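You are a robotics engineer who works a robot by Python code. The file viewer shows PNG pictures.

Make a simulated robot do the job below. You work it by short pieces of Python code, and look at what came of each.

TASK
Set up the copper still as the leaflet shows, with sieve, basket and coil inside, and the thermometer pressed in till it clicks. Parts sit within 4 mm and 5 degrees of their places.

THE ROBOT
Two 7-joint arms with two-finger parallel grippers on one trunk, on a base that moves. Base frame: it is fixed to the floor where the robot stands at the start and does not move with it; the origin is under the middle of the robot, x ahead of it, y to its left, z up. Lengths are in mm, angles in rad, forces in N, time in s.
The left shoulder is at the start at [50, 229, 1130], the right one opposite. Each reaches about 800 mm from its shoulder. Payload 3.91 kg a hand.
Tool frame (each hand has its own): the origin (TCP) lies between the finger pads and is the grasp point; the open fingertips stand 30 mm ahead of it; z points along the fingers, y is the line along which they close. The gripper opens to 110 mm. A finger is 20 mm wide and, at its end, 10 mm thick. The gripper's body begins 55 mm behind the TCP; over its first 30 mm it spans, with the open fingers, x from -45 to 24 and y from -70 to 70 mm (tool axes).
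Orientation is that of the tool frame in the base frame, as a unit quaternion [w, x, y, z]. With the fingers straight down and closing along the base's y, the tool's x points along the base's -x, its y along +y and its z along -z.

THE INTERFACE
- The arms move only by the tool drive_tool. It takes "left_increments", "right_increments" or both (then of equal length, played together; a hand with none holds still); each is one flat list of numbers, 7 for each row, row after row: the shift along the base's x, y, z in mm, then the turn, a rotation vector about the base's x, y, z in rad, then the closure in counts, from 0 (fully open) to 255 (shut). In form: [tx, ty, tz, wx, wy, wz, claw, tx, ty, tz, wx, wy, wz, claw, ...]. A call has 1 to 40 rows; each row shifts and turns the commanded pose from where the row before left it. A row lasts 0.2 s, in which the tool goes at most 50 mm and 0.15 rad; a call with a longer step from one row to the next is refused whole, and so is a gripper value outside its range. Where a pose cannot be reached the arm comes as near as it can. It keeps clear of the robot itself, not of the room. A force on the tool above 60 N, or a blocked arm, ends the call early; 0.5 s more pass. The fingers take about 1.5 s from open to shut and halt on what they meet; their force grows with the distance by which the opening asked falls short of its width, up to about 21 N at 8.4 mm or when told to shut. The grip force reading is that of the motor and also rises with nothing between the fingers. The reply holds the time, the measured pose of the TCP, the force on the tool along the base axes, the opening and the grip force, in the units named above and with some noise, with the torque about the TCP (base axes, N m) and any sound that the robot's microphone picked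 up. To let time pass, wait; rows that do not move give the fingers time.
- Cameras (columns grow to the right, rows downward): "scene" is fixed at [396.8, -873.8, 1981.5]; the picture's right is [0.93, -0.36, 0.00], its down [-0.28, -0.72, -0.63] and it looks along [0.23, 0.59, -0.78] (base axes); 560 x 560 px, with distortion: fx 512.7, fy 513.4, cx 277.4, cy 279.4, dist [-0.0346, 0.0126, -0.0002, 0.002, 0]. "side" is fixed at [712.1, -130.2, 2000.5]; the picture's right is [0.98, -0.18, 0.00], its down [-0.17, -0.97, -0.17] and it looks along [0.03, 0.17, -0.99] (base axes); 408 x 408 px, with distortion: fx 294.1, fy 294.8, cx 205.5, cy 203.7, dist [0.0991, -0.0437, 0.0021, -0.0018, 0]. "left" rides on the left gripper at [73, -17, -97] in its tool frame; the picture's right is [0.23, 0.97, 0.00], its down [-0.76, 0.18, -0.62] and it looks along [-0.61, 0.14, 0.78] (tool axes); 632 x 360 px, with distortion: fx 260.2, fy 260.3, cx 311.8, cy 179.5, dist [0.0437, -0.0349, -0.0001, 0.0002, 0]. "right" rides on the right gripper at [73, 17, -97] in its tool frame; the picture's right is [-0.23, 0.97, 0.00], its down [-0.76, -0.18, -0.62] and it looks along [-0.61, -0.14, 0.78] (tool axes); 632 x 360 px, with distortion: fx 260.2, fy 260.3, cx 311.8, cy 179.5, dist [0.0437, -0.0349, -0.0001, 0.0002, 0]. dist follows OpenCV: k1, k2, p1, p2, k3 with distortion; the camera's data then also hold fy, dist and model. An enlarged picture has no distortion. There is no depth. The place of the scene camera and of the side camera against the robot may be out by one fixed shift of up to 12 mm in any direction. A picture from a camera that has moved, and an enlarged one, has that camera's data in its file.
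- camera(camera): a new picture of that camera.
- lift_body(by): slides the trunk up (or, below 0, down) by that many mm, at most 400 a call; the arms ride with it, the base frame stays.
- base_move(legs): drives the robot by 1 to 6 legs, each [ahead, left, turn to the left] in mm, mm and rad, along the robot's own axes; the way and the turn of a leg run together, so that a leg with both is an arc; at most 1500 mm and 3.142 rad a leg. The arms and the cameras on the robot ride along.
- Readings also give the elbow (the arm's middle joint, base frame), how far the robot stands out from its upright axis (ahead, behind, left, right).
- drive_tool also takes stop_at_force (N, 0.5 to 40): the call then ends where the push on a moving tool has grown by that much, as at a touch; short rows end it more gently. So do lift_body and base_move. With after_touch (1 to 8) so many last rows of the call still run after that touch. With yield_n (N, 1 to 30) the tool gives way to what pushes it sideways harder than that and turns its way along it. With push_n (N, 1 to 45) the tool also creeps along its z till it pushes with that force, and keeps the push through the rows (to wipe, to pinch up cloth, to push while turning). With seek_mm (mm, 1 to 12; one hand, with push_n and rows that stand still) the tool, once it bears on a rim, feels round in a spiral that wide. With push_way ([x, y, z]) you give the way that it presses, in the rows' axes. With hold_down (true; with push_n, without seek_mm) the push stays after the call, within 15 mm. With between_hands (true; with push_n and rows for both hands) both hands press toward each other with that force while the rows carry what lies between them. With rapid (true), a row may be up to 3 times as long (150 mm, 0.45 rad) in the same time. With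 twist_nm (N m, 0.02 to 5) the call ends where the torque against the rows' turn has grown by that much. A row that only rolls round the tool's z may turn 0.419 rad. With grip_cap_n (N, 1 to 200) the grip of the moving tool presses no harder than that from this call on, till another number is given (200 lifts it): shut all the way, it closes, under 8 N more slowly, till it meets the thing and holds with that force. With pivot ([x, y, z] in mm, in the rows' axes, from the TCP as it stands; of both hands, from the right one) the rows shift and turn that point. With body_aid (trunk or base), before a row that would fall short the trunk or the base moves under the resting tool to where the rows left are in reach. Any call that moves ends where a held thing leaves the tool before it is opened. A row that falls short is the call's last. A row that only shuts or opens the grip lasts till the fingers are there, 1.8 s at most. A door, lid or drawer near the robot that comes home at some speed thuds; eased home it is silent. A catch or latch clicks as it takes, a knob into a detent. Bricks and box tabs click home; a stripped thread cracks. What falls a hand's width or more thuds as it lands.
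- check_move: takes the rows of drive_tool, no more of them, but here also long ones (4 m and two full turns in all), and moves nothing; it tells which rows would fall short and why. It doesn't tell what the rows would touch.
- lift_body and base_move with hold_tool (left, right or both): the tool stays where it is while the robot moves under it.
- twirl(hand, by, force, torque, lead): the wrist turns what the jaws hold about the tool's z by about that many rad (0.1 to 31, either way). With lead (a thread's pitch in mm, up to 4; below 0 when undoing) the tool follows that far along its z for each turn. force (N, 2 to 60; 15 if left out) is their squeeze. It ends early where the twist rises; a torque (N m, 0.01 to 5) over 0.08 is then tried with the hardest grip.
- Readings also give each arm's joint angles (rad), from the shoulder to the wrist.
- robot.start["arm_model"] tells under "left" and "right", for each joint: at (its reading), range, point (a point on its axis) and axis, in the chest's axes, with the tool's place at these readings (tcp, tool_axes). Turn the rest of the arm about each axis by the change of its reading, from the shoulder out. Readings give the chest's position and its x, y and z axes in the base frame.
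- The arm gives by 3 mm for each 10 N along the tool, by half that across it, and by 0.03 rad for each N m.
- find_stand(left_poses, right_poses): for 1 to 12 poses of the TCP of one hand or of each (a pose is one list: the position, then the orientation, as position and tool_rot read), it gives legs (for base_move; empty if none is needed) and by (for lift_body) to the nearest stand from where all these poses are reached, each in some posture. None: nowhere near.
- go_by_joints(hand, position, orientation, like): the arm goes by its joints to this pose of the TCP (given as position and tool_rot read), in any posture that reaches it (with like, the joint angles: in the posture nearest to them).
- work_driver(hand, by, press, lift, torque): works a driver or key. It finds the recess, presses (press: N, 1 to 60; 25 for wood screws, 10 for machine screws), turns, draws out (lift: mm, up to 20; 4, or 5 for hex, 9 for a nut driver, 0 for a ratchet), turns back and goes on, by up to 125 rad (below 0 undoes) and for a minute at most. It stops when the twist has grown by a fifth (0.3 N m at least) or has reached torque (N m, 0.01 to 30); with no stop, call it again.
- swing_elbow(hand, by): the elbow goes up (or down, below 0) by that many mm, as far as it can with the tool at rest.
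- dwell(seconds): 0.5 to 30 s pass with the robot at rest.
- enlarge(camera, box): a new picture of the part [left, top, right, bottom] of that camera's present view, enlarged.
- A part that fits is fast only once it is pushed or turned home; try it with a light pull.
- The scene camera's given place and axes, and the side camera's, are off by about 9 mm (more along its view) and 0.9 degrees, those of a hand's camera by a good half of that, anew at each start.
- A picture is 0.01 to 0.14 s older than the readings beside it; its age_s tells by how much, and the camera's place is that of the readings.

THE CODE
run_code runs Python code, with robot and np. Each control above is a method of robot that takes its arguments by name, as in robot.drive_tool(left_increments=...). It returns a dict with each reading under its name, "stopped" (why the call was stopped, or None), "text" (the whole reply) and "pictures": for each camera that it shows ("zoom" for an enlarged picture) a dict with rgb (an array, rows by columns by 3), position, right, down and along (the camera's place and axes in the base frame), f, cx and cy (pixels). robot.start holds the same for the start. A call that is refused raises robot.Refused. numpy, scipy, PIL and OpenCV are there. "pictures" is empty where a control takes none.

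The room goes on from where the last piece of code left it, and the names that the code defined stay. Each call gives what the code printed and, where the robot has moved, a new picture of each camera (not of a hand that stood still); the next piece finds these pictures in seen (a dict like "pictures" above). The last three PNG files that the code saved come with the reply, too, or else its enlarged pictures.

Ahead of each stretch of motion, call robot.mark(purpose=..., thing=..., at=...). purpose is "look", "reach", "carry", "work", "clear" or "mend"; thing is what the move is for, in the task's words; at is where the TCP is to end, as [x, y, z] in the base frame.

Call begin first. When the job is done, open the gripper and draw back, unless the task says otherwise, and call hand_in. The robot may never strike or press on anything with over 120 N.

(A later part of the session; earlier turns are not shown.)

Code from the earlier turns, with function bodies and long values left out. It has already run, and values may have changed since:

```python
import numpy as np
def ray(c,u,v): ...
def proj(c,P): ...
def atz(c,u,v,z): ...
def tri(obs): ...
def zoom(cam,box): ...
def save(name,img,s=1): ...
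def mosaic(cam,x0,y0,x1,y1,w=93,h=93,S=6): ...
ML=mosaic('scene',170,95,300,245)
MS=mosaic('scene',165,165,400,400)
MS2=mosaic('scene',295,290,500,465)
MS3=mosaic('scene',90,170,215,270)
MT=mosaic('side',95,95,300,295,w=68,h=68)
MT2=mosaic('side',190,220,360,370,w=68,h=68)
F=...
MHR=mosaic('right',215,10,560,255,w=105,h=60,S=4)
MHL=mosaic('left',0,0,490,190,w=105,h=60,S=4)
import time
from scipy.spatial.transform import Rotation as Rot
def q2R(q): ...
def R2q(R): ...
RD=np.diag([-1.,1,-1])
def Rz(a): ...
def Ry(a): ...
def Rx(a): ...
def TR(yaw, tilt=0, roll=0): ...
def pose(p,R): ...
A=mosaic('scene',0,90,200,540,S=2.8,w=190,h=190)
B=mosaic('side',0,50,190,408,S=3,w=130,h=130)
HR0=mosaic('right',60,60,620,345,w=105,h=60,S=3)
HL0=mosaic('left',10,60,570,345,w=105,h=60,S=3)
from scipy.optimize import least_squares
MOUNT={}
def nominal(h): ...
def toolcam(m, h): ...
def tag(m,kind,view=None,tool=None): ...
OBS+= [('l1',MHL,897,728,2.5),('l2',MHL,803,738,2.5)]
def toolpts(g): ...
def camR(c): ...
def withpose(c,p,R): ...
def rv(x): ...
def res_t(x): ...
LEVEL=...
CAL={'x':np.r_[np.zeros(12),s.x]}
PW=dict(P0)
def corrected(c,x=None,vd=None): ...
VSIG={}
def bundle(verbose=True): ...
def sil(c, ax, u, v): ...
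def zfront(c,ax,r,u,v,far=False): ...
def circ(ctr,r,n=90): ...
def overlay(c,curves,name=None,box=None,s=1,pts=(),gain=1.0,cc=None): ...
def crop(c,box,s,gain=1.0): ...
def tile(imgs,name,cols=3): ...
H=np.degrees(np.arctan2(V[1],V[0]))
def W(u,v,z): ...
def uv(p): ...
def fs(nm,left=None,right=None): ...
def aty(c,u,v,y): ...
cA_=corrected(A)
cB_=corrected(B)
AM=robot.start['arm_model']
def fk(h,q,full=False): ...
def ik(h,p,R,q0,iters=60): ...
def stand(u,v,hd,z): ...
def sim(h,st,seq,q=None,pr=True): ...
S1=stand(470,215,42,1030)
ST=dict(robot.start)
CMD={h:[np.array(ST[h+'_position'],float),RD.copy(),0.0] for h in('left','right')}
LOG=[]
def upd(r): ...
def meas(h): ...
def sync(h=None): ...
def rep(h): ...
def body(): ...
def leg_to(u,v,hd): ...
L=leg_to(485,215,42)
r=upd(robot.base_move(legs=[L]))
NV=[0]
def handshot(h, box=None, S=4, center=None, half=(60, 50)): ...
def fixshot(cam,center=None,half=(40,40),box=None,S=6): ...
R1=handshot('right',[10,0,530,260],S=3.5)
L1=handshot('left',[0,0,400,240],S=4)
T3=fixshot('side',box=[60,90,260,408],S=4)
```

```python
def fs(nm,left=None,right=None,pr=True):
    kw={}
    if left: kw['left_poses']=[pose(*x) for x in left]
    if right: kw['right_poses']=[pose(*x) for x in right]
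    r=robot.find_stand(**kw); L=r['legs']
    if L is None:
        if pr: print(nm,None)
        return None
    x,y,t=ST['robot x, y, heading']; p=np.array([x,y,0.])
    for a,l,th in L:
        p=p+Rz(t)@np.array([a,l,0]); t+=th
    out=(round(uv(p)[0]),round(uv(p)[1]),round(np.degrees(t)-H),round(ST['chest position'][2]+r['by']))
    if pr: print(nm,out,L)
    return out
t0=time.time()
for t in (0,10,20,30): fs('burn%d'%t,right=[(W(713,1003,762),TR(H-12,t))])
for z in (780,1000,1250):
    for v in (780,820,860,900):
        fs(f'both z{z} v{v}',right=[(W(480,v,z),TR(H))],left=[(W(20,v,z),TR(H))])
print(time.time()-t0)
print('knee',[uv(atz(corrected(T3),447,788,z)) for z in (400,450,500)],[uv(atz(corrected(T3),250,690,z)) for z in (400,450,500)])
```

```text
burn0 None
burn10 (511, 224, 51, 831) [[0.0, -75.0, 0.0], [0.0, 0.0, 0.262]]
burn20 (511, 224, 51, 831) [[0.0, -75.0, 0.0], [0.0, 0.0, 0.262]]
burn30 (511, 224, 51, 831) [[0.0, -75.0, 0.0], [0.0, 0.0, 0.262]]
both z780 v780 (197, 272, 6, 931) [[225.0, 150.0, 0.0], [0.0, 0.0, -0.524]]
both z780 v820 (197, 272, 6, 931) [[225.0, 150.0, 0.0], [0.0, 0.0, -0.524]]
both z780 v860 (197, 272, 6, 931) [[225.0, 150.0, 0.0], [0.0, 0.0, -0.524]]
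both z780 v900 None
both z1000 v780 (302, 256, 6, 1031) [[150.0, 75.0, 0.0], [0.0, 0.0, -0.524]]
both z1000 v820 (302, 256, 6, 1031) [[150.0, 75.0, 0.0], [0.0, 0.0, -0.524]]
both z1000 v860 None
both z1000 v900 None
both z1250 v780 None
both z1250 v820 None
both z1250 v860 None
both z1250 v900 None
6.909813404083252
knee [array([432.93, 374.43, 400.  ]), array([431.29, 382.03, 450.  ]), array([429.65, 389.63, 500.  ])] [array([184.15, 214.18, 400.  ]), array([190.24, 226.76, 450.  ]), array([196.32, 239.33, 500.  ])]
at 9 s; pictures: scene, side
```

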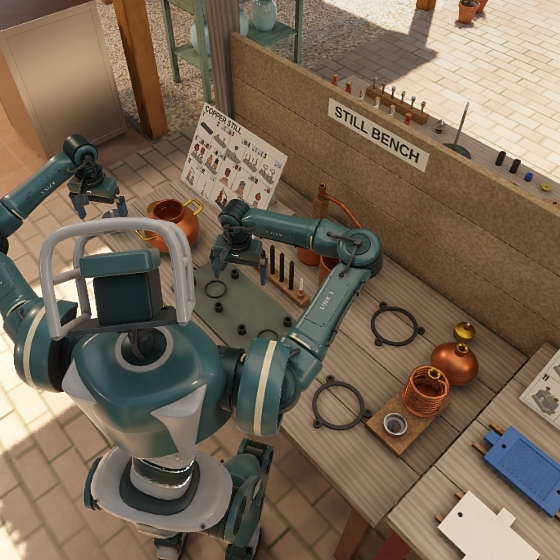

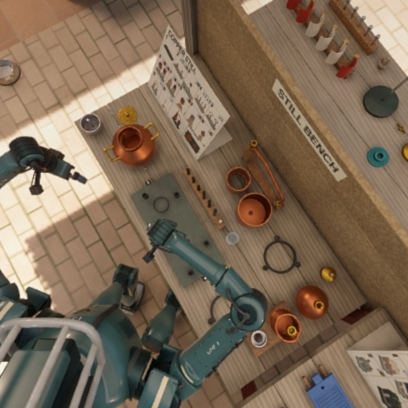

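```python
from scipy.ndimage import map_coordinates,gaussian_filter
def gray(c,ch=None):
    key='_g%s'%(ch,)
    if key not in c:
        a=c['rgb'].astype(np.float32)
        g=a.mean(2) if ch is None else a@np.array(ch,np.float32)
        c[key]=gaussian_filter(g,0.8)
    return c[key]
def fitcirc(c,ctr,r,pol=0,srch=(12,5,3),ch=None,fitr=True,arc=None,n=120,cc=None,axis=None):
    # pol=+1: brighter outside, -1: brighter inside, 0: either. Fits the shift in the circle's plane (and r).
    cc=corrected(c) if cc is None else cc; g=gray(c,ch); ctr=np.array(ctr,float)
    a=np.linspace(0,2*np.pi,n,endpoint=False)
    if arc is not None:
        o=np.array(cc['position'])-ctr; a0=np.arctan2(o[1],o[0])   # 0 = toward the camera
        a=np.concatenate([a0+np.radians(np.linspace(lo,hi,max(8,int(n*(hi-lo)/360)))) for lo,hi in arc])
    D=np.c_[np.cos(a),np.sin(a),0*a]; x=np.array([0,0,r],float)
    def pr(x,dr=0): return proj(cc,ctr+[x[0],x[1],0]+D*(x[2]+dr))
    for s_ in srch:
        q=pr(x); T=proj(cc,ctr+[x[0],x[1],0]+D*x[2]+0.01*np.c_[-D[:,1],D[:,0],0*a])-q
        Nn=np.c_[T[:,1],-T[:,0]]; Nn/=np.linalg.norm(Nn,axis=1)[:,None]; Nn*=np.sign(((pr(x,0.1)-q)*Nn).sum(1))[:,None]
        ts=np.arange(-s_,s_+0.01,0.25); S_=q[:,None,:]+Nn[:,None,:]*ts[None,:,None]
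        pf=map_coordinates(g,[S_[...,1],S_[...,0]],order=1,mode='nearest'); d=np.gradient(pf,axis=1)*4
        d=np.abs(d) if pol==0 else d*pol
        j=d.argmax(1); mag=d[np.arange(len(a)),j]; E=q+Nn*ts[j][:,None]
        ok=(j>0)&(j<len(ts)-1)&(mag>0.25*np.median(mag))&(E[:,0]>2)&(E[:,1]>2)&(E[:,0]<g.shape[1]-3)&(E[:,1]<g.shape[0]-3)
        f=lambda y:np.r_[((pr(y)-E)*Nn).sum(1)[ok],(y[2]-r)*(0.01 if fitr else 1000)]
        s=least_squares(f,x,loss='cauchy',f_scale=max(0.6,s_/6)); x=s.x
    e=s.fun[:-1]; P=ctr+[x[0],x[1],0]
    return dict(P=P,r=x[2],px=proj(cc,P)[0],inl=float((np.abs(e)<1).sum()/len(a)),c=c,E=E[ok])
def showfits(fits,name,size=300,cols=6,gain=1.5):
    ims=[]
    for f in fits:
        cu=circ(f['P'],f['r']); q=proj(corrected(f['c']),cu); hw=max(np.ptp(q[:,0]),np.ptp(q[:,1]))*0.5*1.5+6; m=q.mean(0)
        im=overlay(f['c'],[cu[i:i+3] for i in range(0,87,6)],None,[m[0]-hw,m[1]-hw,m[0]+hw,m[1]+hw],size/(2*hw),gain=gain)
        ims.append(im)
    tile(ims,name,cols)
def addobs(n,f,sg=0.8):
    OBS[:]=[o for o in OBS if not(o[0]==n and o[1] is f['c'])]
    OBS.append((n,f['c'],float(f['px'][0]),float(f['px'][1]),sg))
man={('sB1',id(R1)):(1049,122),('sB2',id(R1)):(755,368),('sA3',id(R1)):(1337,264),('sA2',id(R1)):(1312,581),('sA1',id(R1)):(1634,409),('sA1',id(L1)):(693,235),('sA2',id(L1)):(364,303)}
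for o in OBS:
    if o[0][0]=='s' and o[0][1] in 'AB': man[(o[0],id(o[1]))]=o[2:4]
cams={id(c):c for c in (R1,L1,MS,MT,MHR,MHL)}
fits=[]
for (n,ci),px in man.items():
    c=cams[ci]; g0=atz(corrected(c),*px,PW[n][2]); f=fitcirc(c,g0,7.6,pol=1,srch=(4,3,2)); f['n']=n; fits.append(f)
    print(n,c['kind'],c['view'],f['px']-px,round(f['r'],2),round(f['inl'],2))
showfits(fits,'a.png',220,8,gain=2)
```

```text
sB1 right R8.8 [-0.34  0.46] 7.56 1.0
sB2 right R8.8 [ 0.29 -0.13] 7.58 0.99
sA3 right R8.8 [ 0.06 -0.5 ] 7.53 0.93
sA2 right R8.8 [ 0.47 -0.46] 7.49 1.0
sA1 right R8.8 [0.13 0.16] 7.5 1.0
sA1 left L8.8 [-0.32 -1.38] 7.53 0.99
sA2 left L8.8 [-0.06  1.16] 7.52 1.0
sA1 scene None [-1.75  0.6 ] 7.5 0.94
sA1 side None [-0.77 -0.1 ] 7.84 0.97
sA2 scene None [-0.77  0.84] 7.5 1.0
sA2 side None [-1.58 -1.71] 7.97 0.99
sA3 scene None [-0.77  1.75] 7.5 0.94
sA3 side None [-0.03 -0.18] 8.01 1.0
sB1 scene None [-0.44  3.49] 7.55 0.98
sB1 side None [-0.97  0.65] 8.25 0.98
sB2 scene None [-0.11  3.15] 7.53 0.92
sB2 side None [-0.68 -0.22] 8.32 1.0
sB3 scene None [-0.7   2.95] 7.57 0.97
sB3 side None [0.07 0.34] 8.3 1.0
sA1 right R0 [-0.7   0.19] 7.48 1.0
sA1 left L0 [ 1.03 -0.41] 7.52 0.85
sA3 right R0 [-0.19 -0.17] 7.47 1.0
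sA3 left L0 [1.05 2.26] 7.52 1.0
sB1 right R0 [-0.37 -0.66] 7.49 0.93
sB1 left L0 [ 2.58 -0.02] 7.47 1.0
sB2 right R0 [-0.58  0.37] 7.41 0.98
sB2 left L0 [1.   1.98] 7.4 0.97
sB3 right R0 [-0.84  0.49] 7.47 0.99
at 9 s; pictures: a.png
```

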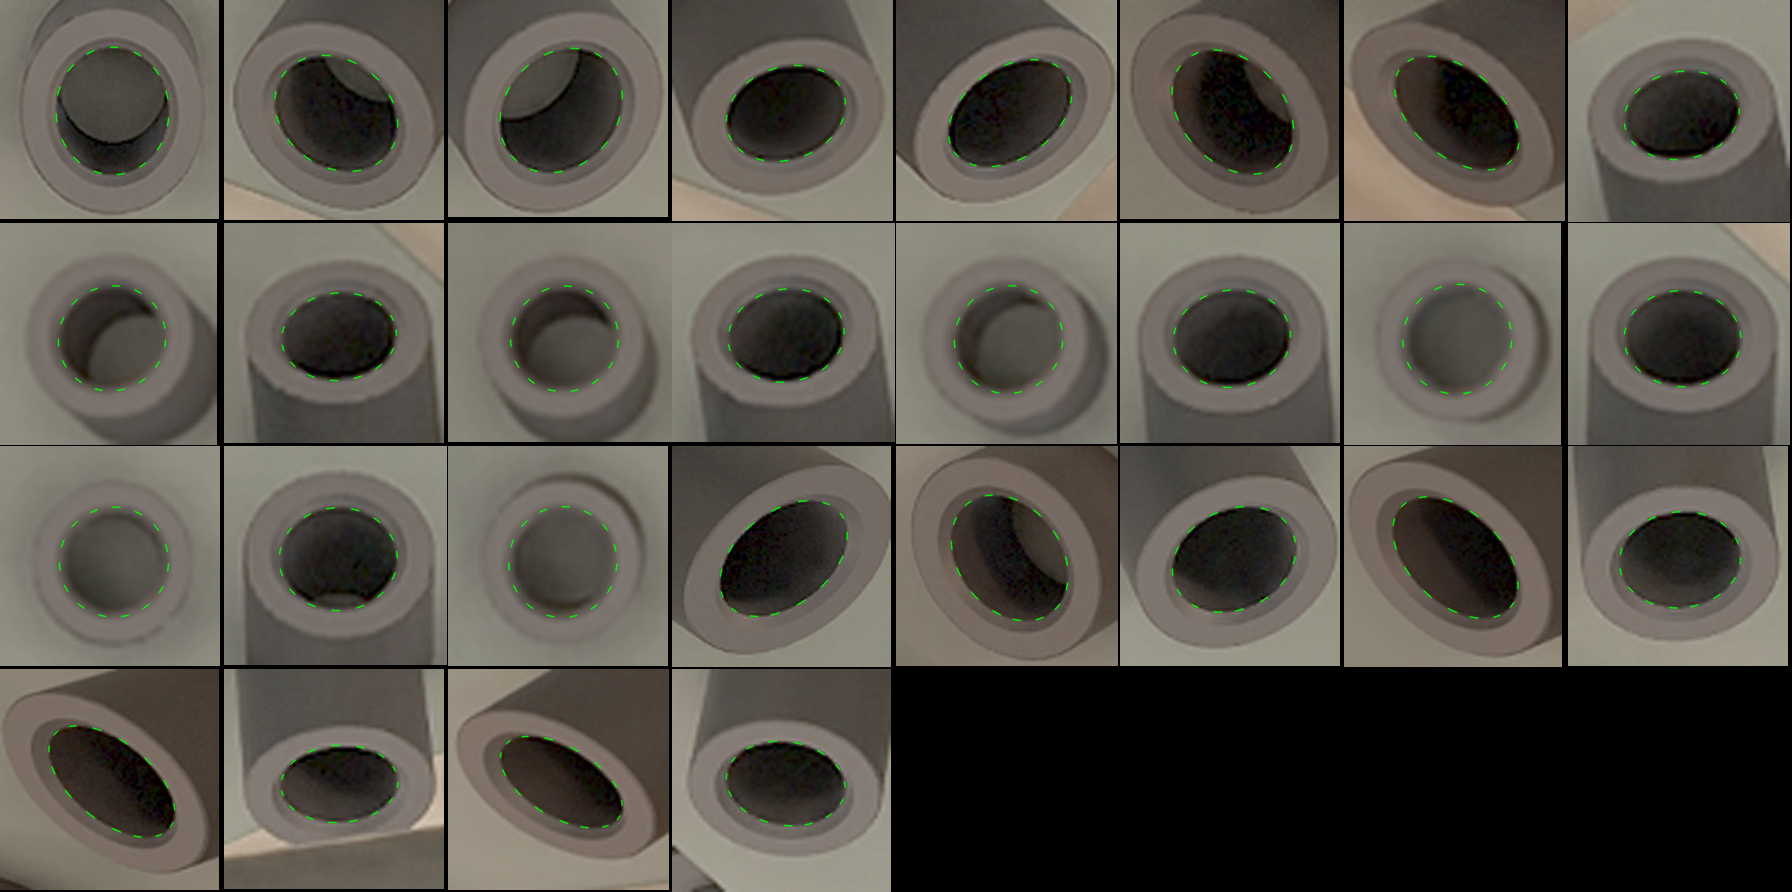

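```python
for f in fits: addobs(f['n'],f,0.8 if f['c']['kind']!='side' else 1.0)
GS={'left':[],'right':[]}; HV=[]
def addsample(h,c,tool):
    pt,Rt=tool; GS[h].append(np.r_[Rt.T@(np.array(c['position'])-pt),Rot.from_matrix(Rt.T@camR(c)@MOUNT[h][1].T).as_rotvec()])
def toolfromcam(c):
    h=c['kind']; g=np.mean(GS[h],0); Rt=camR(c)@(rv(g[3:])@MOUNT[h][1]).T
    return np.array(c['position'])-Rt@g[:3],Rt
for c in (MHR,MHL,R1,L1): addsample(c['kind'],c,c['tool'])
HV+=[MHR,MHL,R1,L1,HR0,HL0]
def retool():
    for c in HV: c['tool']=toolfromcam(c); VSIG[c['view']]=(0.25,0.0006)
retool()
for h in GS: print(h,np.array(GS[h])*[1,1,1,1000,1000,1000])
OBS[:]=[o for o in OBS if not(o[0] in('rA','rB','l1','l2','l3','l4','l5','l6','pot'))]
OBS+=[('scrL',L1,783,376,1.5),('scrL',T3,353,370,1.2),('pc2',R1,477,301,2),('pc1',L1,621,510,2.5),('pc1',R1,1451,661,2.5),('pc4',R1,1792,291,2.5),('pc4',L1,897,191,3),('pc4',MT,214,606,2),('pc4',MHR,1215,55,3),
 ('th',R1,772,708,2.5),('sknob',L1,1163,878,1.5),('sknob',MHL,1784,331,1.5),('sknob',T3,271,101,1.5),('sknob',MT,197,120,2),
 ('bpost',L1,1426,841,1.5),('bpost',T3,120,127,1.5),('bpost',MS3,183/1.5,368/1.5,1.5)]
LEVEL[3].append('pc4')
bundle()
fits=[]
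for n,cs,r0 in (('rA',(MS,MT,MHL,L1),33.5),('rB',(MS,MT,MHR,MHL,R1),31.2)):
    for c in cs:
        f=fitcirc(c,[PW[n][0],PW[n][1],742],r0,pol=1,srch=(8,4,2),arc=[(95,265)]); f['n']=n; fits.append(f); print(n,c['kind'],uv(f['P']),round(f['r'],2),round(f['inl'],2))
for c in (MS3,MT,MHL,L1):
    f=fitcirc(c,[PW['pot'][0],PW['pot'][1],865],50.5,pol=0,srch=(10,4,2)); f['n']='pot'; fits.append(f); print('pot',c['kind'],uv(f['P']),round(f['r'],2),round(f['inl'],2))
showfits(fits,'a.png',360,5,gain=1.6)
for n in PW: print(n,uv(PW[n]),CAL['sd'].get(n))
```

```text
left [[ 73.   -16.2  -95.     0.93  -0.16  -0.77]
 [ 72.85 -16.33 -95.7   -0.03   0.83   0.72]]
right [[ 72.57  17.35 -98.8    1.23   0.28   1.18]
 [ 72.59  18.32 -98.24   2.07   2.53  -1.05]]
code10:42: RuntimeWarning: Mean of empty slice.
  z=np.array([P[idx[n],2] for n in g if n in idx]); out.append((z-z.mean())/0.15)
numpy/_core/_methods.py:144: RuntimeWarning: invalid value encountered in scalar divide
  ret = ret.dtype.type(ret / rcount)
scene [-6.19 15.37  3.47] [ 0.23 -0.11  0.41] sd [3.53 2.7  3.56] [0.13 0.14 0.08]
side [-5.51  2.74 -1.59] [-0.05 -0.01 -0.38] sd [4.63 3.81 2.25] [0.18 0.22 0.08]
left [ 6.49  4.93 -4.26] [ 0.3   0.19 -0.  ] sd [0.48 0.18 1.  ] [0.05 0.08 0.05]
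right [ 1.34 -2.44 -0.51] [-0.14 -0.07 -0.53] sd [0.45 0.22 0.99] [0.05 0.09 0.06]
tool [  9.64  29.49  55.34  23.11 -63.95  25.04  45.67] rms 0.4749759222712205
big: []
rA scene [ 84.28 570.37 742.  ] 29.96 0.95
rA side [ 93.53 561.51 742.  ] 30.96 1.0
rA left [103.62 566.38 742.  ] 33.56 0.3
rA left [101.3  570.63 742.  ] 32.0 0.57
rB scene [333.25 565.63 742.  ] 31.55 0.29
rB side [336.89 561.75 742.  ] 27.86 1.0
rB right [347.27 577.1  742.  ] 28.12 0.88
rB left [353.24 566.63 742.  ] 29.26 0.45
rB right [342.34 567.92 742.  ] 30.13 0.57
pot scene [-183.43  604.01  865.  ] 47.82 0.52
pot side [-177.06  596.25  865.  ] 47.53 0.68
pot left [-176.28  599.87  865.  ] 49.14 0.43
pot left [-179.57  606.57  865.  ] 48.75 0.5
sA1 [ 30.89 523.97 777.66] [0.34 0.31 1.17]
sA2 [ 97.73 639.32 777.7 ] [0.47 0.41 1.18]
sA3 [164.24 523.97 777.66] [0.36 0.32 1.17]
sB1 [270.8  524.02 777.7 ] [0.4  0.38 1.18]
sB2 [337.37 639.42 777.65] [0.56 0.47 1.19]
sB3 [404.24 524.05 777.66] [0.57 0.6  1.18]
rA [ 97.55 565.68 744.56] None
rB [343.42 565.28 744.56] None
scrL [-19.49 562.46 745.74] [0.51 0.49 1.37]
scrR [454.45 562.34 745.73] [0.81 0.83 1.37]
pc1 [ -7.2  666.66 753.26] [0.64 0.59 1.32]
pc2 [441.58 666.88 753.26] [0.83 0.72 1.32]
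pc3 [441.65 468.86 753.26] [0.72 0.81 1.32]
l1 [ 41.54 740.05 817.24] None
l2 [ 84.38 739.95 817.23] None
l3 [126.82 739.84 817.23] None
l4 [169.69 740.29 872.71] None
l5 [212.65 740.17 872.71] None
l6 [255.78 740.24 872.71] None
th [293.62 733.17 847.36] [1.37 1.07 2.12]
glass [376.34 742.45 807.53] [1.51 1.79 3.58]
col [185.82 887.59 826.74] [1.76 2.45 4.01]
cond [328.42 867.95 861.07] [1.76 2.   3.6 ]
armtop [116.84 987.88 935.56] [1.44 1.82 2.7 ]
r1a [473.68 905.75 745.05] [1.38 1.14 1.76]
r1b [607.17 917.32 745.06] [1.53 1.21 1.76]
r1c [550.15 795.85 745.05] [1.25 1.1  1.76]
r2a [540.2  609.53 745.05] [0.97 1.04 1.76]
r2b [673.67 609.53 745.05] [1.09 1.18 1.76]
r2c [606.7  493.96 745.06] [0.92 1.11 1.76]
wick [698.16 995.6  797.31] [2.57 1.68 3.76]
onion [743.62 871.4  861.18] [1.74 1.3  2.43]
coil [747.16 732.87 903.05] [1.45 1.23 2.23]
funnel [747.21 622.86 783.7 ] [1.59 1.48 3.27]
pot [-178.21  600.97  864.66] None
bpost [-366.01  485.18  807.15] [0.76 2.94 3.14]
pc4 [ -6.91 468.2  753.26] [0.6  0.69 1.33]
sknob [-334.11  639.31  761.62] [0.79 1.66 2.66]
at 9 s; pictures: a.png
```

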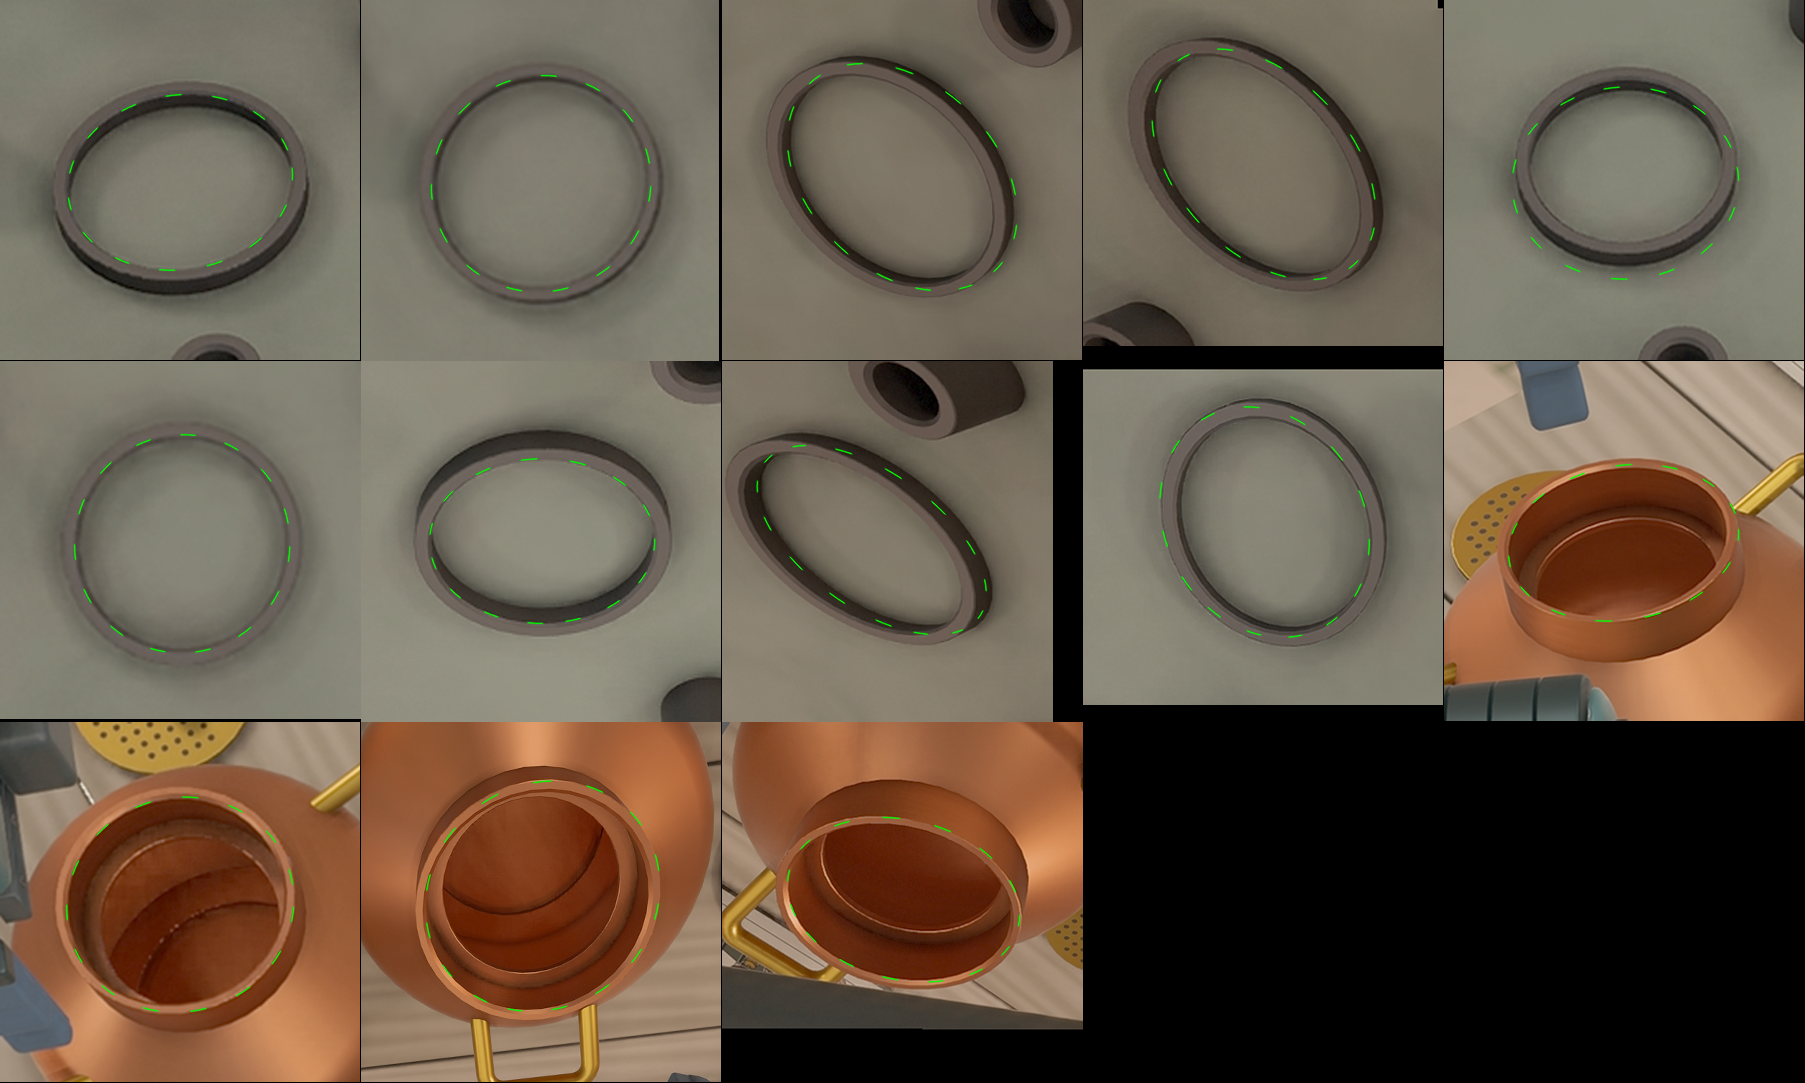

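```python
LEVEL[:]=[g for g in LEVEL if g[0] not in('rA','l1','l4')]
for k in('l1','l2','l3','l4','l5','l6','pot','rA','rB'): PW.pop(k)
cA=np.mean([PW[k] for k in('sA1','sA2','sA3')],0); cB=np.mean([PW[k] for k in('sB1','sB2','sB3')],0); print(uv(cA),uv(cB))
fits=[]
def tryfit(n,cs,g,r0,pol,srch=(5,3,2),ch=None,arc=None,fitr=True):
    out=[]
    for c in cs:
        f=fitcirc(c,g,r0,pol=pol,srch=srch,ch=ch,arc=arc,fitr=fitr); f['n']=n; fits.append(f); out.append(f); print(n,c['kind'],c['view'],uv(f['P']),round(f['r'],2),round(f['inl'],2))
    if len(out)>1:
        p,e=tri([(corrected(f['c']),*f['px']) for f in out]); print('   ->',uv(p),e)
    return out
tryfit('rA',(MS,MHL,L1,R1),[cA[0],cA[1],759],29.5,1,arc=[(100,260)],fitr=False)
tryfit('rB',(MS,MHR,MHL,R1),[cB[0],cB[1],759],27,1,arc=[(100,260)],fitr=False)
pp=tri([(corrected(MS3),700/1.5,356/1.5),(corrected(MT),213,263),(corrected(L1),944,830),(corrected(MHL),1400,383)]); print(uv(pp[0]),pp[1])
tryfit('pot',(MS3,MT,MHL,L1),pp[0],46.5,1,srch=(6,3,2))
tryfit('col',(MS,MT),PW['col'],46.5,1)
tryfit('cond',(MS,MT),PW['cond'],63,1)
tryfit('funnel',(MS2,MT2),PW['funnel'],27.2,-1,ch=(0,0,1))
tryfit('onion',(MS2,MT2),PW['onion'],13,-1,ch=(0,1,-1))
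tryfit('coil',(MS2,MT2),PW['coil'],13,-1,ch=(0,1,-1))
tryfit('armtop',(MS,MT),PW['armtop'],11,-1,ch=(0,1,-1))
showfits(fits,'a.png',300,6,gain=1.4)
for k in('l1','l2','l3','l4','l5','l6'): print(k,uv(tri([(corrected(c),u,v) for c,u,v in F[k]])[0]))
```

```text
[ 97.62 562.42 777.67] [337.47 562.5  777.67]
rA scene None [ 95.93 563.34 759.  ] 29.5 0.98
rA left L0 [ 98.7  562.83 759.  ] 29.5 0.87
rA left L8.8 [ 98.49 563.86 759.  ] 29.5 1.0
rA right R8.8 [ 97.01 562.94 759.  ] 29.5 0.6
   -> [ 97.73 562.48 761.  ] [0.4, 0.2, 0.2, 0.4]
rB scene None [336.95 562.93 759.  ] 27.0 1.0
rB right R0 [338.42 563.48 759.  ] 27.0 0.91
rB left L0 [339.53 563.23 759.  ] 27.0 0.77
rB right R8.8 [337.15 562.72 759.  ] 27.0 0.81
   -> [337.46 562.5  760.45] [0.2, 0.3, 0.5, 0.5]
[-172.88  596.38  876.32] [0.7, 0.3, 1.5, 1.7]
pot scene None [-174.02  596.71  876.32] 44.93 0.89
pot side None [-173.31  595.31  876.32] 45.32 0.81
pot left L0 [-172.95  596.05  876.32] 45.57 0.63
pot left L8.8 [-173.51  597.81  876.32] 45.08 0.85
   -> [-172.48  595.58  878.21] [0.4, 0.3, 0.4, 0.3]
col scene None [186.17 887.31 826.74] 44.95 0.89
col side None [185.71 887.67 826.74] 46.42 0.79
   -> [185.6  887.89 825.89] [0.0, 0.0]
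cond scene None [326.77 869.2  861.07] 61.99 1.0
cond side None [327.61 867.98 861.07] 62.32 1.0
   -> [327.78 867.63 863.08] [0.1, 0.1]
funnel scene None [747.69 622.18 783.7 ] 28.76 1.0
funnel side None [746.9  622.82 783.7 ] 28.8 1.0
   -> [747.41 622.87 782.17] [0.0, 0.0]
onion scene None [743.82 871.32 861.18] 14.39 1.0
onion side None [743.68 871.46 861.18] 14.39 1.0
   -> [743.77 871.52 860.9 ] [0.0, 0.0]
coil scene None [747.59 732.45 903.05] 14.34 1.0
coil side None [747.19 732.6  903.05] 14.43 1.0
   -> [747.44 732.72 902.5 ] [0.1, 0.1]
armtop scene None [117.08 987.73 935.56] 11.47 0.93
armtop side None [116.83 987.71 935.56] 11.43 1.0
   -> [116.84 987.86 935.33] [0.1, 0.1]
l1 [ 42.35 732.57 832.12]
l2 [ 83.67 732.98 831.01]
l3 [125.58 732.82 831.57]
l4 [167.85 732.99 886.47]
l5 [210.12 732.63 887.25]
l6 [252.05 732.93 886.76]
at 9 s; pictures: a.png
```

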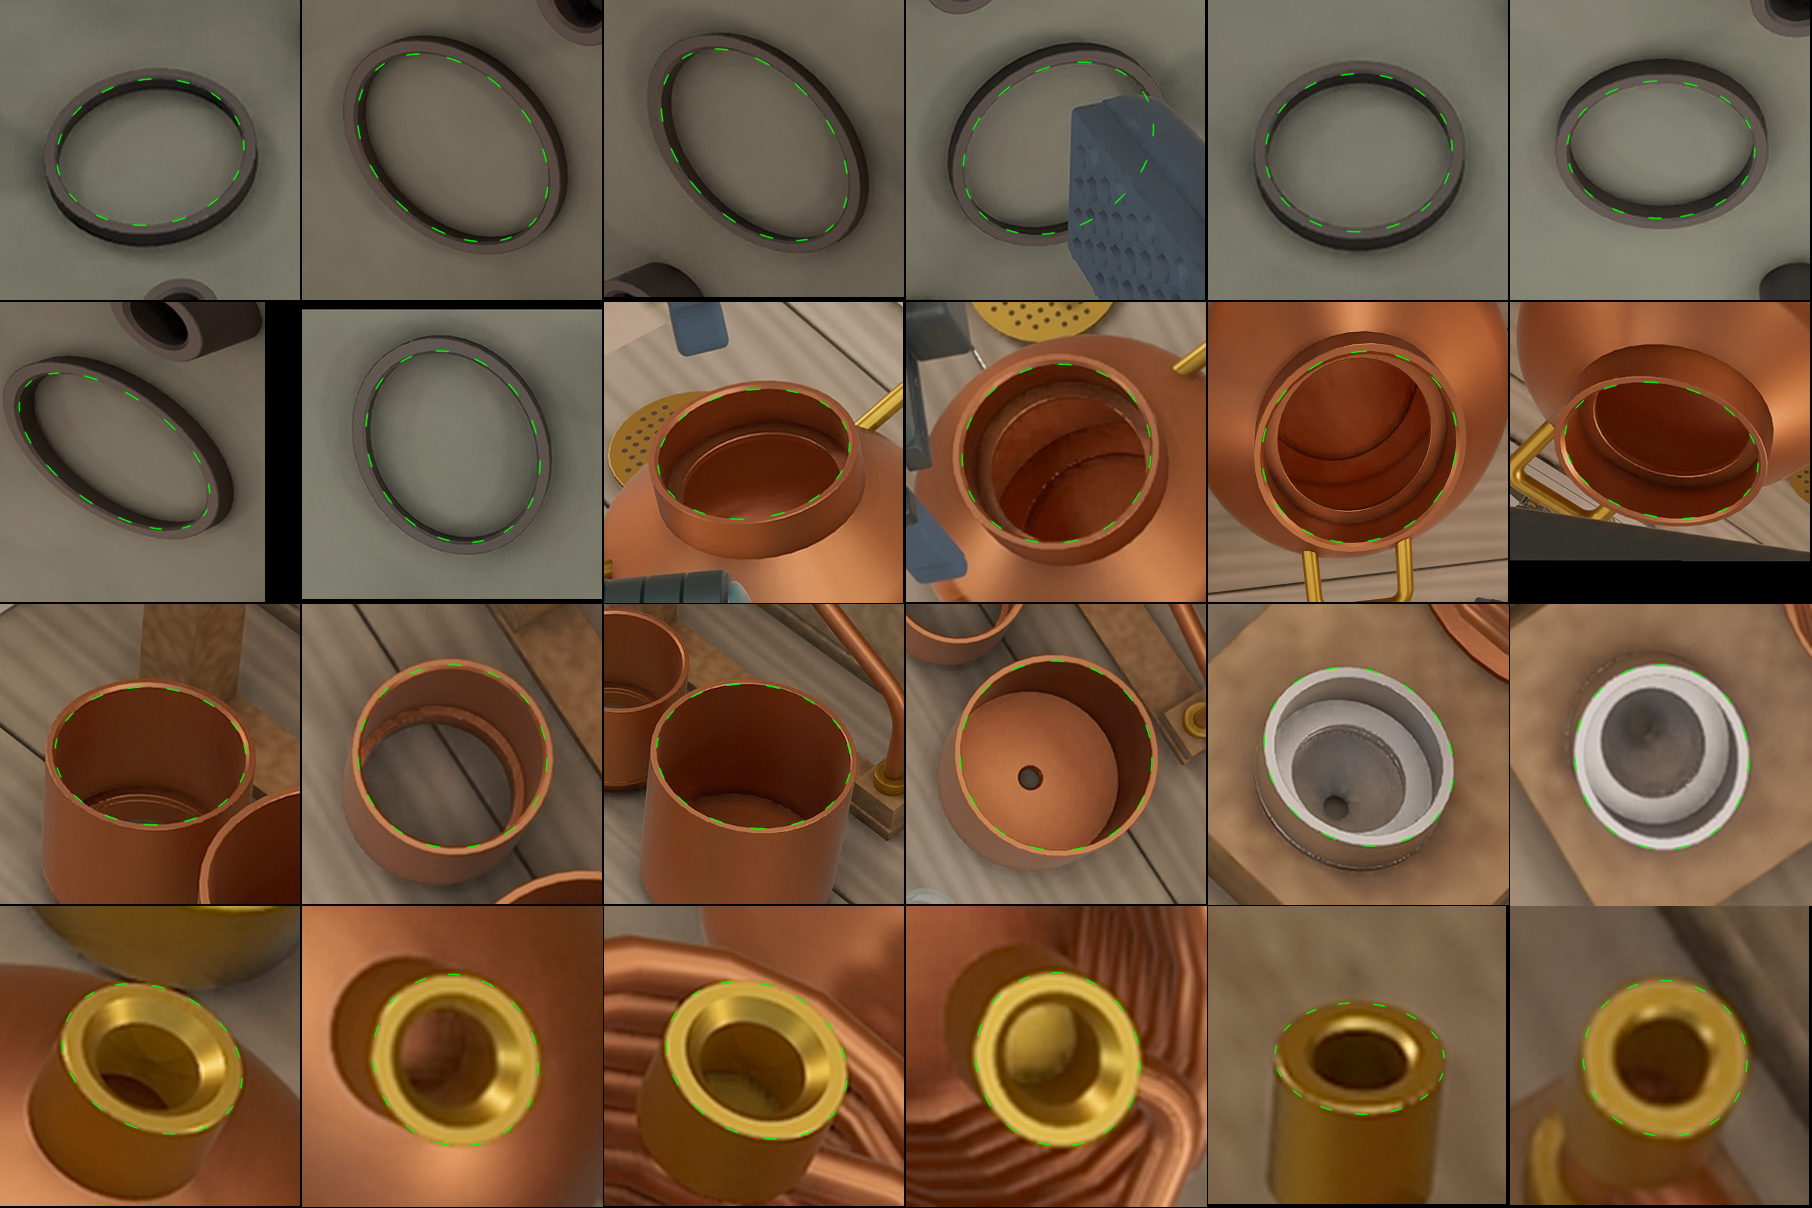

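```python
for f in fits:
    if f['inl']>0.7: addobs(f['n'],f,1.0 if f['n'] not in('pot','col') else 1.5)
LEVEL.append(['rA','rB']); bundle()
cA=np.mean([PW[k] for k in('sA1','sA2','sA3')],0); cB=np.mean([PW[k] for k in('sB1','sB2','sB3')],0); print(uv(cA),uv(cB),uv(PW['wick']),uv(PW['rA']),uv(PW['pc1']))
def claw(gap): return float(np.clip(255*(1-gap/110.),0,255))
def plan(h,wps,v=45,w=0.13,acc=0.3,rad=70,vend=None):
    # wps: (position, rotation or None, claw or None); corners are rounded, turn and fingers run along the way
    p0,R0,c0=CMD[h]; P=[p0]+[np.array(x[0],float) for x in wps]
    seg=np.array([np.linalg.norm(P[i+1]-P[i]) for i in range(len(P)-1)]); seg=np.maximum(seg,1e-3); S=np.r_[0,np.cumsum(seg)]
    s=np.linspace(0,S[-1],600); D=np.stack([np.interp(s,S,np.array(P)[:,k]) for k in range(3)],1)
    for i in range(1,len(P)-1):
        rr=wps[i-1][3] if len(wps[i-1])>3 else rad
        r=min(rr,seg[i-1]*(0.5 if i>1 else 0.8),seg[i]*(0.5 if i<len(P)-2 else 0.8))
        if r<=0: continue
        a=P[i]+(P[i-1]-P[i])*r/seg[i-1]; b=P[i]+(P[i+1]-P[i])*r/seg[i]; m=np.abs(s-S[i])<r; t=((s[m]-S[i]+r)/(2*r))[:,None]
        D[m]=(1-t)**2*a+2*t*(1-t)*P[i]+t*t*b
    kr=[(0,R0)]+[(S[i+1],x[1]) for i,x in enumerate(wps) if x[1] is not None]; kc=[(0,c0)]+[(S[i+1],x[2]) for i,x in enumerate(wps) if len(x)>2 and x[2] is not None]
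    def Rat(x):
        for (s0,Ra),(s1,Rb) in zip(kr,kr[1:]):
            if x<=s1+1e-9:
                t=(x-s0)/(s1-s0); t=0.5*t+0.5*t*t*(3-2*t); return rv(Rot.from_matrix(Rb@Ra.T).as_rotvec()*t)@Ra
        return kr[-1][1]
    Rs=Rot.from_matrix(np.array([Rat(x) for x in s])); C=np.interp(s,[k[0] for k in kc],[k[1] for k in kc])
    dm=np.max([np.linalg.norm(np.diff(D,axis=0),axis=1)/v,(Rs[1:]*Rs[:-1].inv()).magnitude()/w,np.abs(np.diff(C))/34],0); M=np.r_[0,np.cumsum(np.maximum(dm,1e-9))]
    n=1
    while True:
        k=np.arange(n); st=np.minimum(1,np.minimum((k+1)*acc,(n-k)*acc))
        if st.sum()>=M[-1]: break
        n+=1
    si=np.interp(np.cumsum(st)/st.sum()*M[-1],M,s)
    return [(np.array([np.interp(x,s,D[:,k]) for k in range(3)]),Rat(x),float(np.interp(x,s,C))) for x in si]
def torows(h,poses):
    p,R,c=CMD[h]; rows=[]
    for q,Rq,cq in poses:
        rows+=[float(x) for x in q-p]+[float(x) for x in Rot.from_matrix(Rq@R.T).as_rotvec()]+[float(round(cq))]; p,R=q,Rq
    return rows
def chk(h,poses):
    r=robot.check_move(**{h+'_increments':torows(h,poses)}); return r['text']
def run(h,poses,check=True,quiet=False,**kw):
    assert len(poses)<=40,len(poses)
    if check:
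        t=chk(h,poses)
        if not t.startswith('every row is in reach'): print('NOT RUN:',t); raise RuntimeError('reach')
    r=upd(robot.drive_tool(**{h+'_increments':torows(h,poses)},**kw))
    CMD[h]=[poses[-1][0].copy(),poses[-1][1].copy(),poses[-1][2]]
    if h in r['pictures']:
        addsample(h,r['pictures'][h],meas(h)); LASTCAM[h]=tag(r['pictures'][h],h)
    if r['stopped'] or 'push_n' in kw or 'yield_n' in kw: CMD[h][0],CMD[h][1]=tool(h)
    if not quiet: rep(h)
    return r
LASTCAM={}
def tool(h):
    return toolfromcam(tag(robot.camera(camera=h)['pictures'][h],h))
def go(h,wps,pk={},**kw): return run(h,plan(h,wps,**pk),**kw)
def hold(h,n,c=None): p,R,c0=CMD[h]; return [(p.copy(),R.copy(),c0 if c is None else c)]*n
def mark(purpose,thing,at): robot.mark(purpose=purpose,thing=thing,at=[round(float(x),1) for x in at])
_hs=handshot
def shot(h,*a,**k):
    m=_hs(h,*a,**k); m['tool']=toolfromcam(m); VSIG[m['view']]=(0.25,0.0006); HV.append(m); return m
def syncall():
    for h in('left','right'): CMD[h][0],CMD[h][1]=tool(h)
ZT=740.
Rb=TR(H-12,18); gB=np.array([PW['wick'][0],PW['wick'][1],ZT+20.5])-Rb[:,2]*22.5
mark('reach','burner',gB)
r=upd(robot.lift_body(by=-100)); body(); syncall(); print(r['stopped'])
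pl=plan('right',[(W(480,760,965),None,None),(gB-Rb[:,2]*95,Rb,claw(82))],rad=200)
print(len(pl),chk('right',pl)); print(chk('right',pl+[(gB,Rb,claw(82))]))
```

```text
scene [-6.18 15.64  2.87] [ 0.23 -0.12  0.43] sd [3.42 2.58 3.35] [0.12 0.14 0.08]
side [-4.67  2.96 -1.79] [-0.06  0.03 -0.38] sd [4.24 3.55 2.12] [0.17 0.2  0.08]
left [ 6.44  4.95 -4.24] [0.29 0.19 0.01] sd [0.48 0.17 1.  ] [0.04 0.08 0.05]
right [ 1.31 -2.48 -0.5 ] [-0.14 -0.07 -0.54] sd [0.44 0.22 0.99] [0.05 0.09 0.06]
tool [  9.63  29.46  55.32  23.14 -63.98  25.01  45.6 ] rms 0.47773203454329777
big: []
[ 97.58 562.38 777.69] [337.39 562.49 777.7 ] [697.85 995.31 797.65] [ 97.69 562.49 760.84] [ -7.23 666.57 753.34]
base uv [451.  179.2] hd 36.3 chest z 1031.9 elbows [ -69.   82. 1067.] [ 542.  638. 1126.] qL [1.735, 0.979, -1.37, 1.602, -1.464, 1.902, -2.492] qR [1.92, 0.447, -1.794, 1.831, -1.285, 1.429, -1.812]
None
16 every row is in reach
every row is in reach
at 11 s; pictures: scene, right, left, side
```

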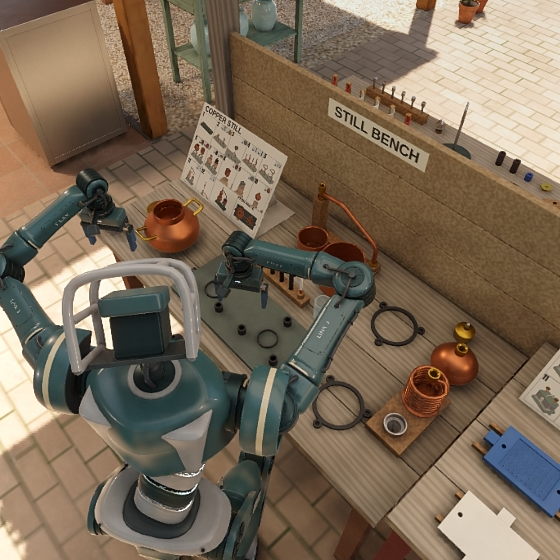

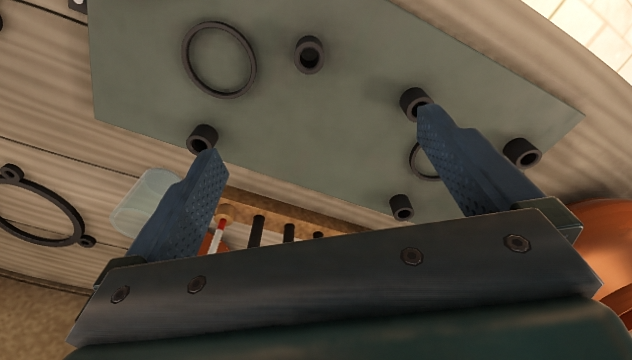

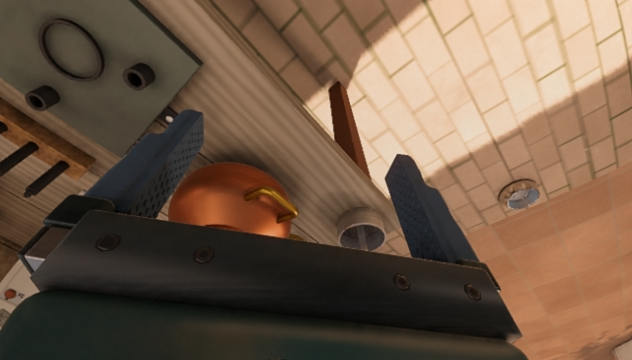

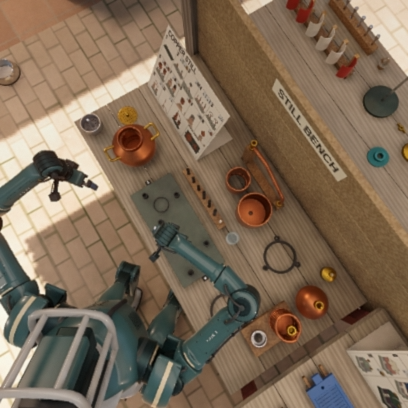

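```python
def sockfit(c,names,add=True):
    out=[]
    for n in names:
        f=fitcirc(c,PW[n],7.5,pol=1,srch=(8,4,2)); f['n']=n; out.append(f)
        print(n,c['kind'],'d',uv(f['P']-PW[n]).round(2),round(f['r'],2),round(f['inl'],2))
        if add and f['inl']>0.8 and abs(f['r']-7.5)<0.3: addobs(n,f,0.8)
    return out
R2=shot('right',[170,10,560,230],S=4); L2=shot('left',[0,30,170,130],S=4)
for h in('left','right'): addsample(h,seen[h],meas(h))
sockfit(R2,['sB1','sA2','sA1','sB2']); sockfit(L2,['sA1','sA2'])
r=run('right',pl); body()
R3=shot('right',center=[PW['wick']-[0,0,30]],S=5,half=(110,85))
bx=PW['wick'][:2]
overlay(R3,[circ([*bx,ZT],28.5),circ([*bx,ZT+28],28.5)],'a.png',pts=[PW['wick']])
```

```text
sB1 right d [0.71 0.77 0.  ] 7.79 0.6
sA2 right d [1.6  0.58 0.  ] 7.27 1.0
sA1 right d [1.94 1.28 0.  ] 7.3 1.0
sB2 right d [0.27 0.55 0.  ] 7.32 0.81
sA1 left d [0.59 0.44 0.  ] 7.38 1.0
sA2 left d [0.67 0.58 0.  ] 7.32 0.98
right t 14.4 uvz [689.9 959.1 872.9] d_cmd [-0.4 -0.7  0.7] rot [-0.27 -0.12  0.17] F [-0.2 -0.2 -0.3] T [-0.   -0.03  0.03] gap 84.2 grip 0.0 stop None
    right joints allow a turn about the tool's z of: [5.411, -0.349] | stops so far: 1
base uv [450.9 179.3] hd 36.3 chest z 1028.6 elbows [ -72.   84. 1065.] [ 770.  616. 1061.] qL [1.74, 0.977, -1.368, 1.597, -1.461, 1.909, -2.492] qR [1.901, 1.218, -2.0, 0.984, -1.59, 1.278, -2.534]
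at 14 s; pictures: scene, right, side, a.png
```

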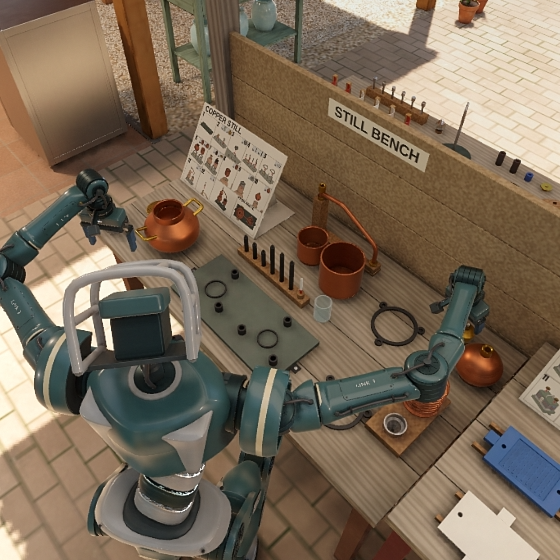

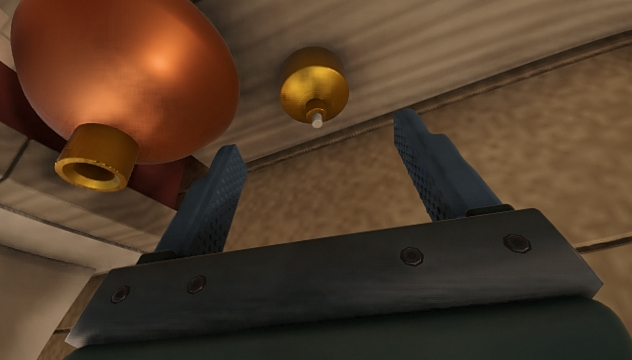

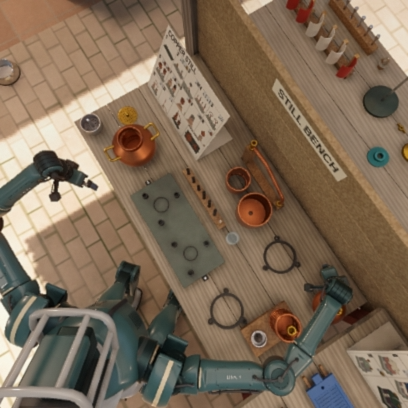

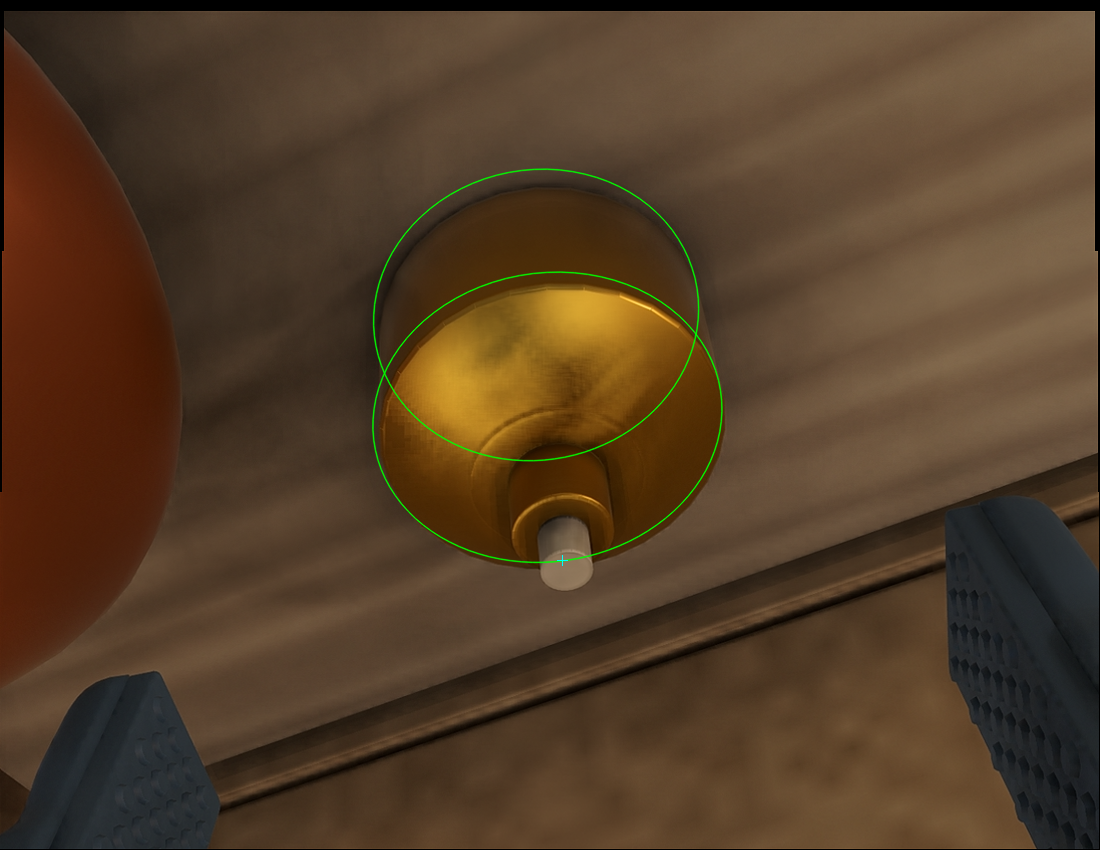

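```python
S4=fixshot('scene',box=[395,260,530,420]); T4=fixshot('side',box=[260,250,360,360])
R3b=shot('right',[0,0,260,220],S=4)
overlay(S4,[circ(PW['onion'],14),circ(PW['coil'],14)],'a.png'); overlay(T4,[circ(PW['onion'],14),circ(PW['coil'],14)],'b.png',s=1.4); overlay(R3b,[circ(PW['onion'],14)],'c.png')
for p,R,c in pl: print(uv(p).round(),end=' ')
print(r['text'])
```

```text
[269. 553. 901.] [288. 572. 907.] [316. 599. 915.] [347. 630. 925.] [379. 661. 932.] [411. 692. 938.] [443. 724. 940.] [476. 755. 939.] [508. 786. 936.] [540. 817. 930.] [572. 847. 922.] [603. 877. 910.] [634. 907. 897.] [662. 933. 885.] [681. 951. 876.] [690. 960. 872.] time_s: 14.4
left_position: [312.5, 211.0, 975.7]
left_tool_rot: [0.0, -0.479, 0.878, 0.0]
left_contact_force: [-0.2, 0.7, -0.1]
left_ft_torque: [-0.04, -0.01, 0.02]
left_finger_gap: 110.2
left_gripper_force: 0.1
left_joint angles: [1.74, 0.977, -1.368, 1.597, -1.461, 1.909, -2.492]
left_elbow: [52.6, 97.3, 1064.7]
right_position: [1143.1, -298.6, 872.9]
right_tool_rot: [0.154, -0.08, 0.985, 0.011]
right_contact_force: [-0.2, 0.1, -0.3]
right_ft_torque: [-0.03, -0.01, 0.03]
right_finger_gap: 84.2
right_gripper_force: 0.0
right_joint angles: [1.901, 1.218, -2.0, 0.984, -1.59, 1.278, -2.534]
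right_elbow: [851.5, -496.4, 1061.1]
right joints allow a turn about the tool's z of: [5.411, -0.349]
trunk travel left (down, up): [-250.0, 253.0]
robot x, y, heading: [329.5, -356.2, 1.001]
stands out: [544.0, 295.0, 541.0, 702.0]
chest position: [325.2, -359.9, 1028.6]
chest axes: [[0.5409, 0.8411, -0.0001], [-0.8411, 0.5409, -0.0001], [-0.0001, 0.0001, 1.0]]
stops so far: 1
at 14 s; pictures: a.png, b.png, c.png
```

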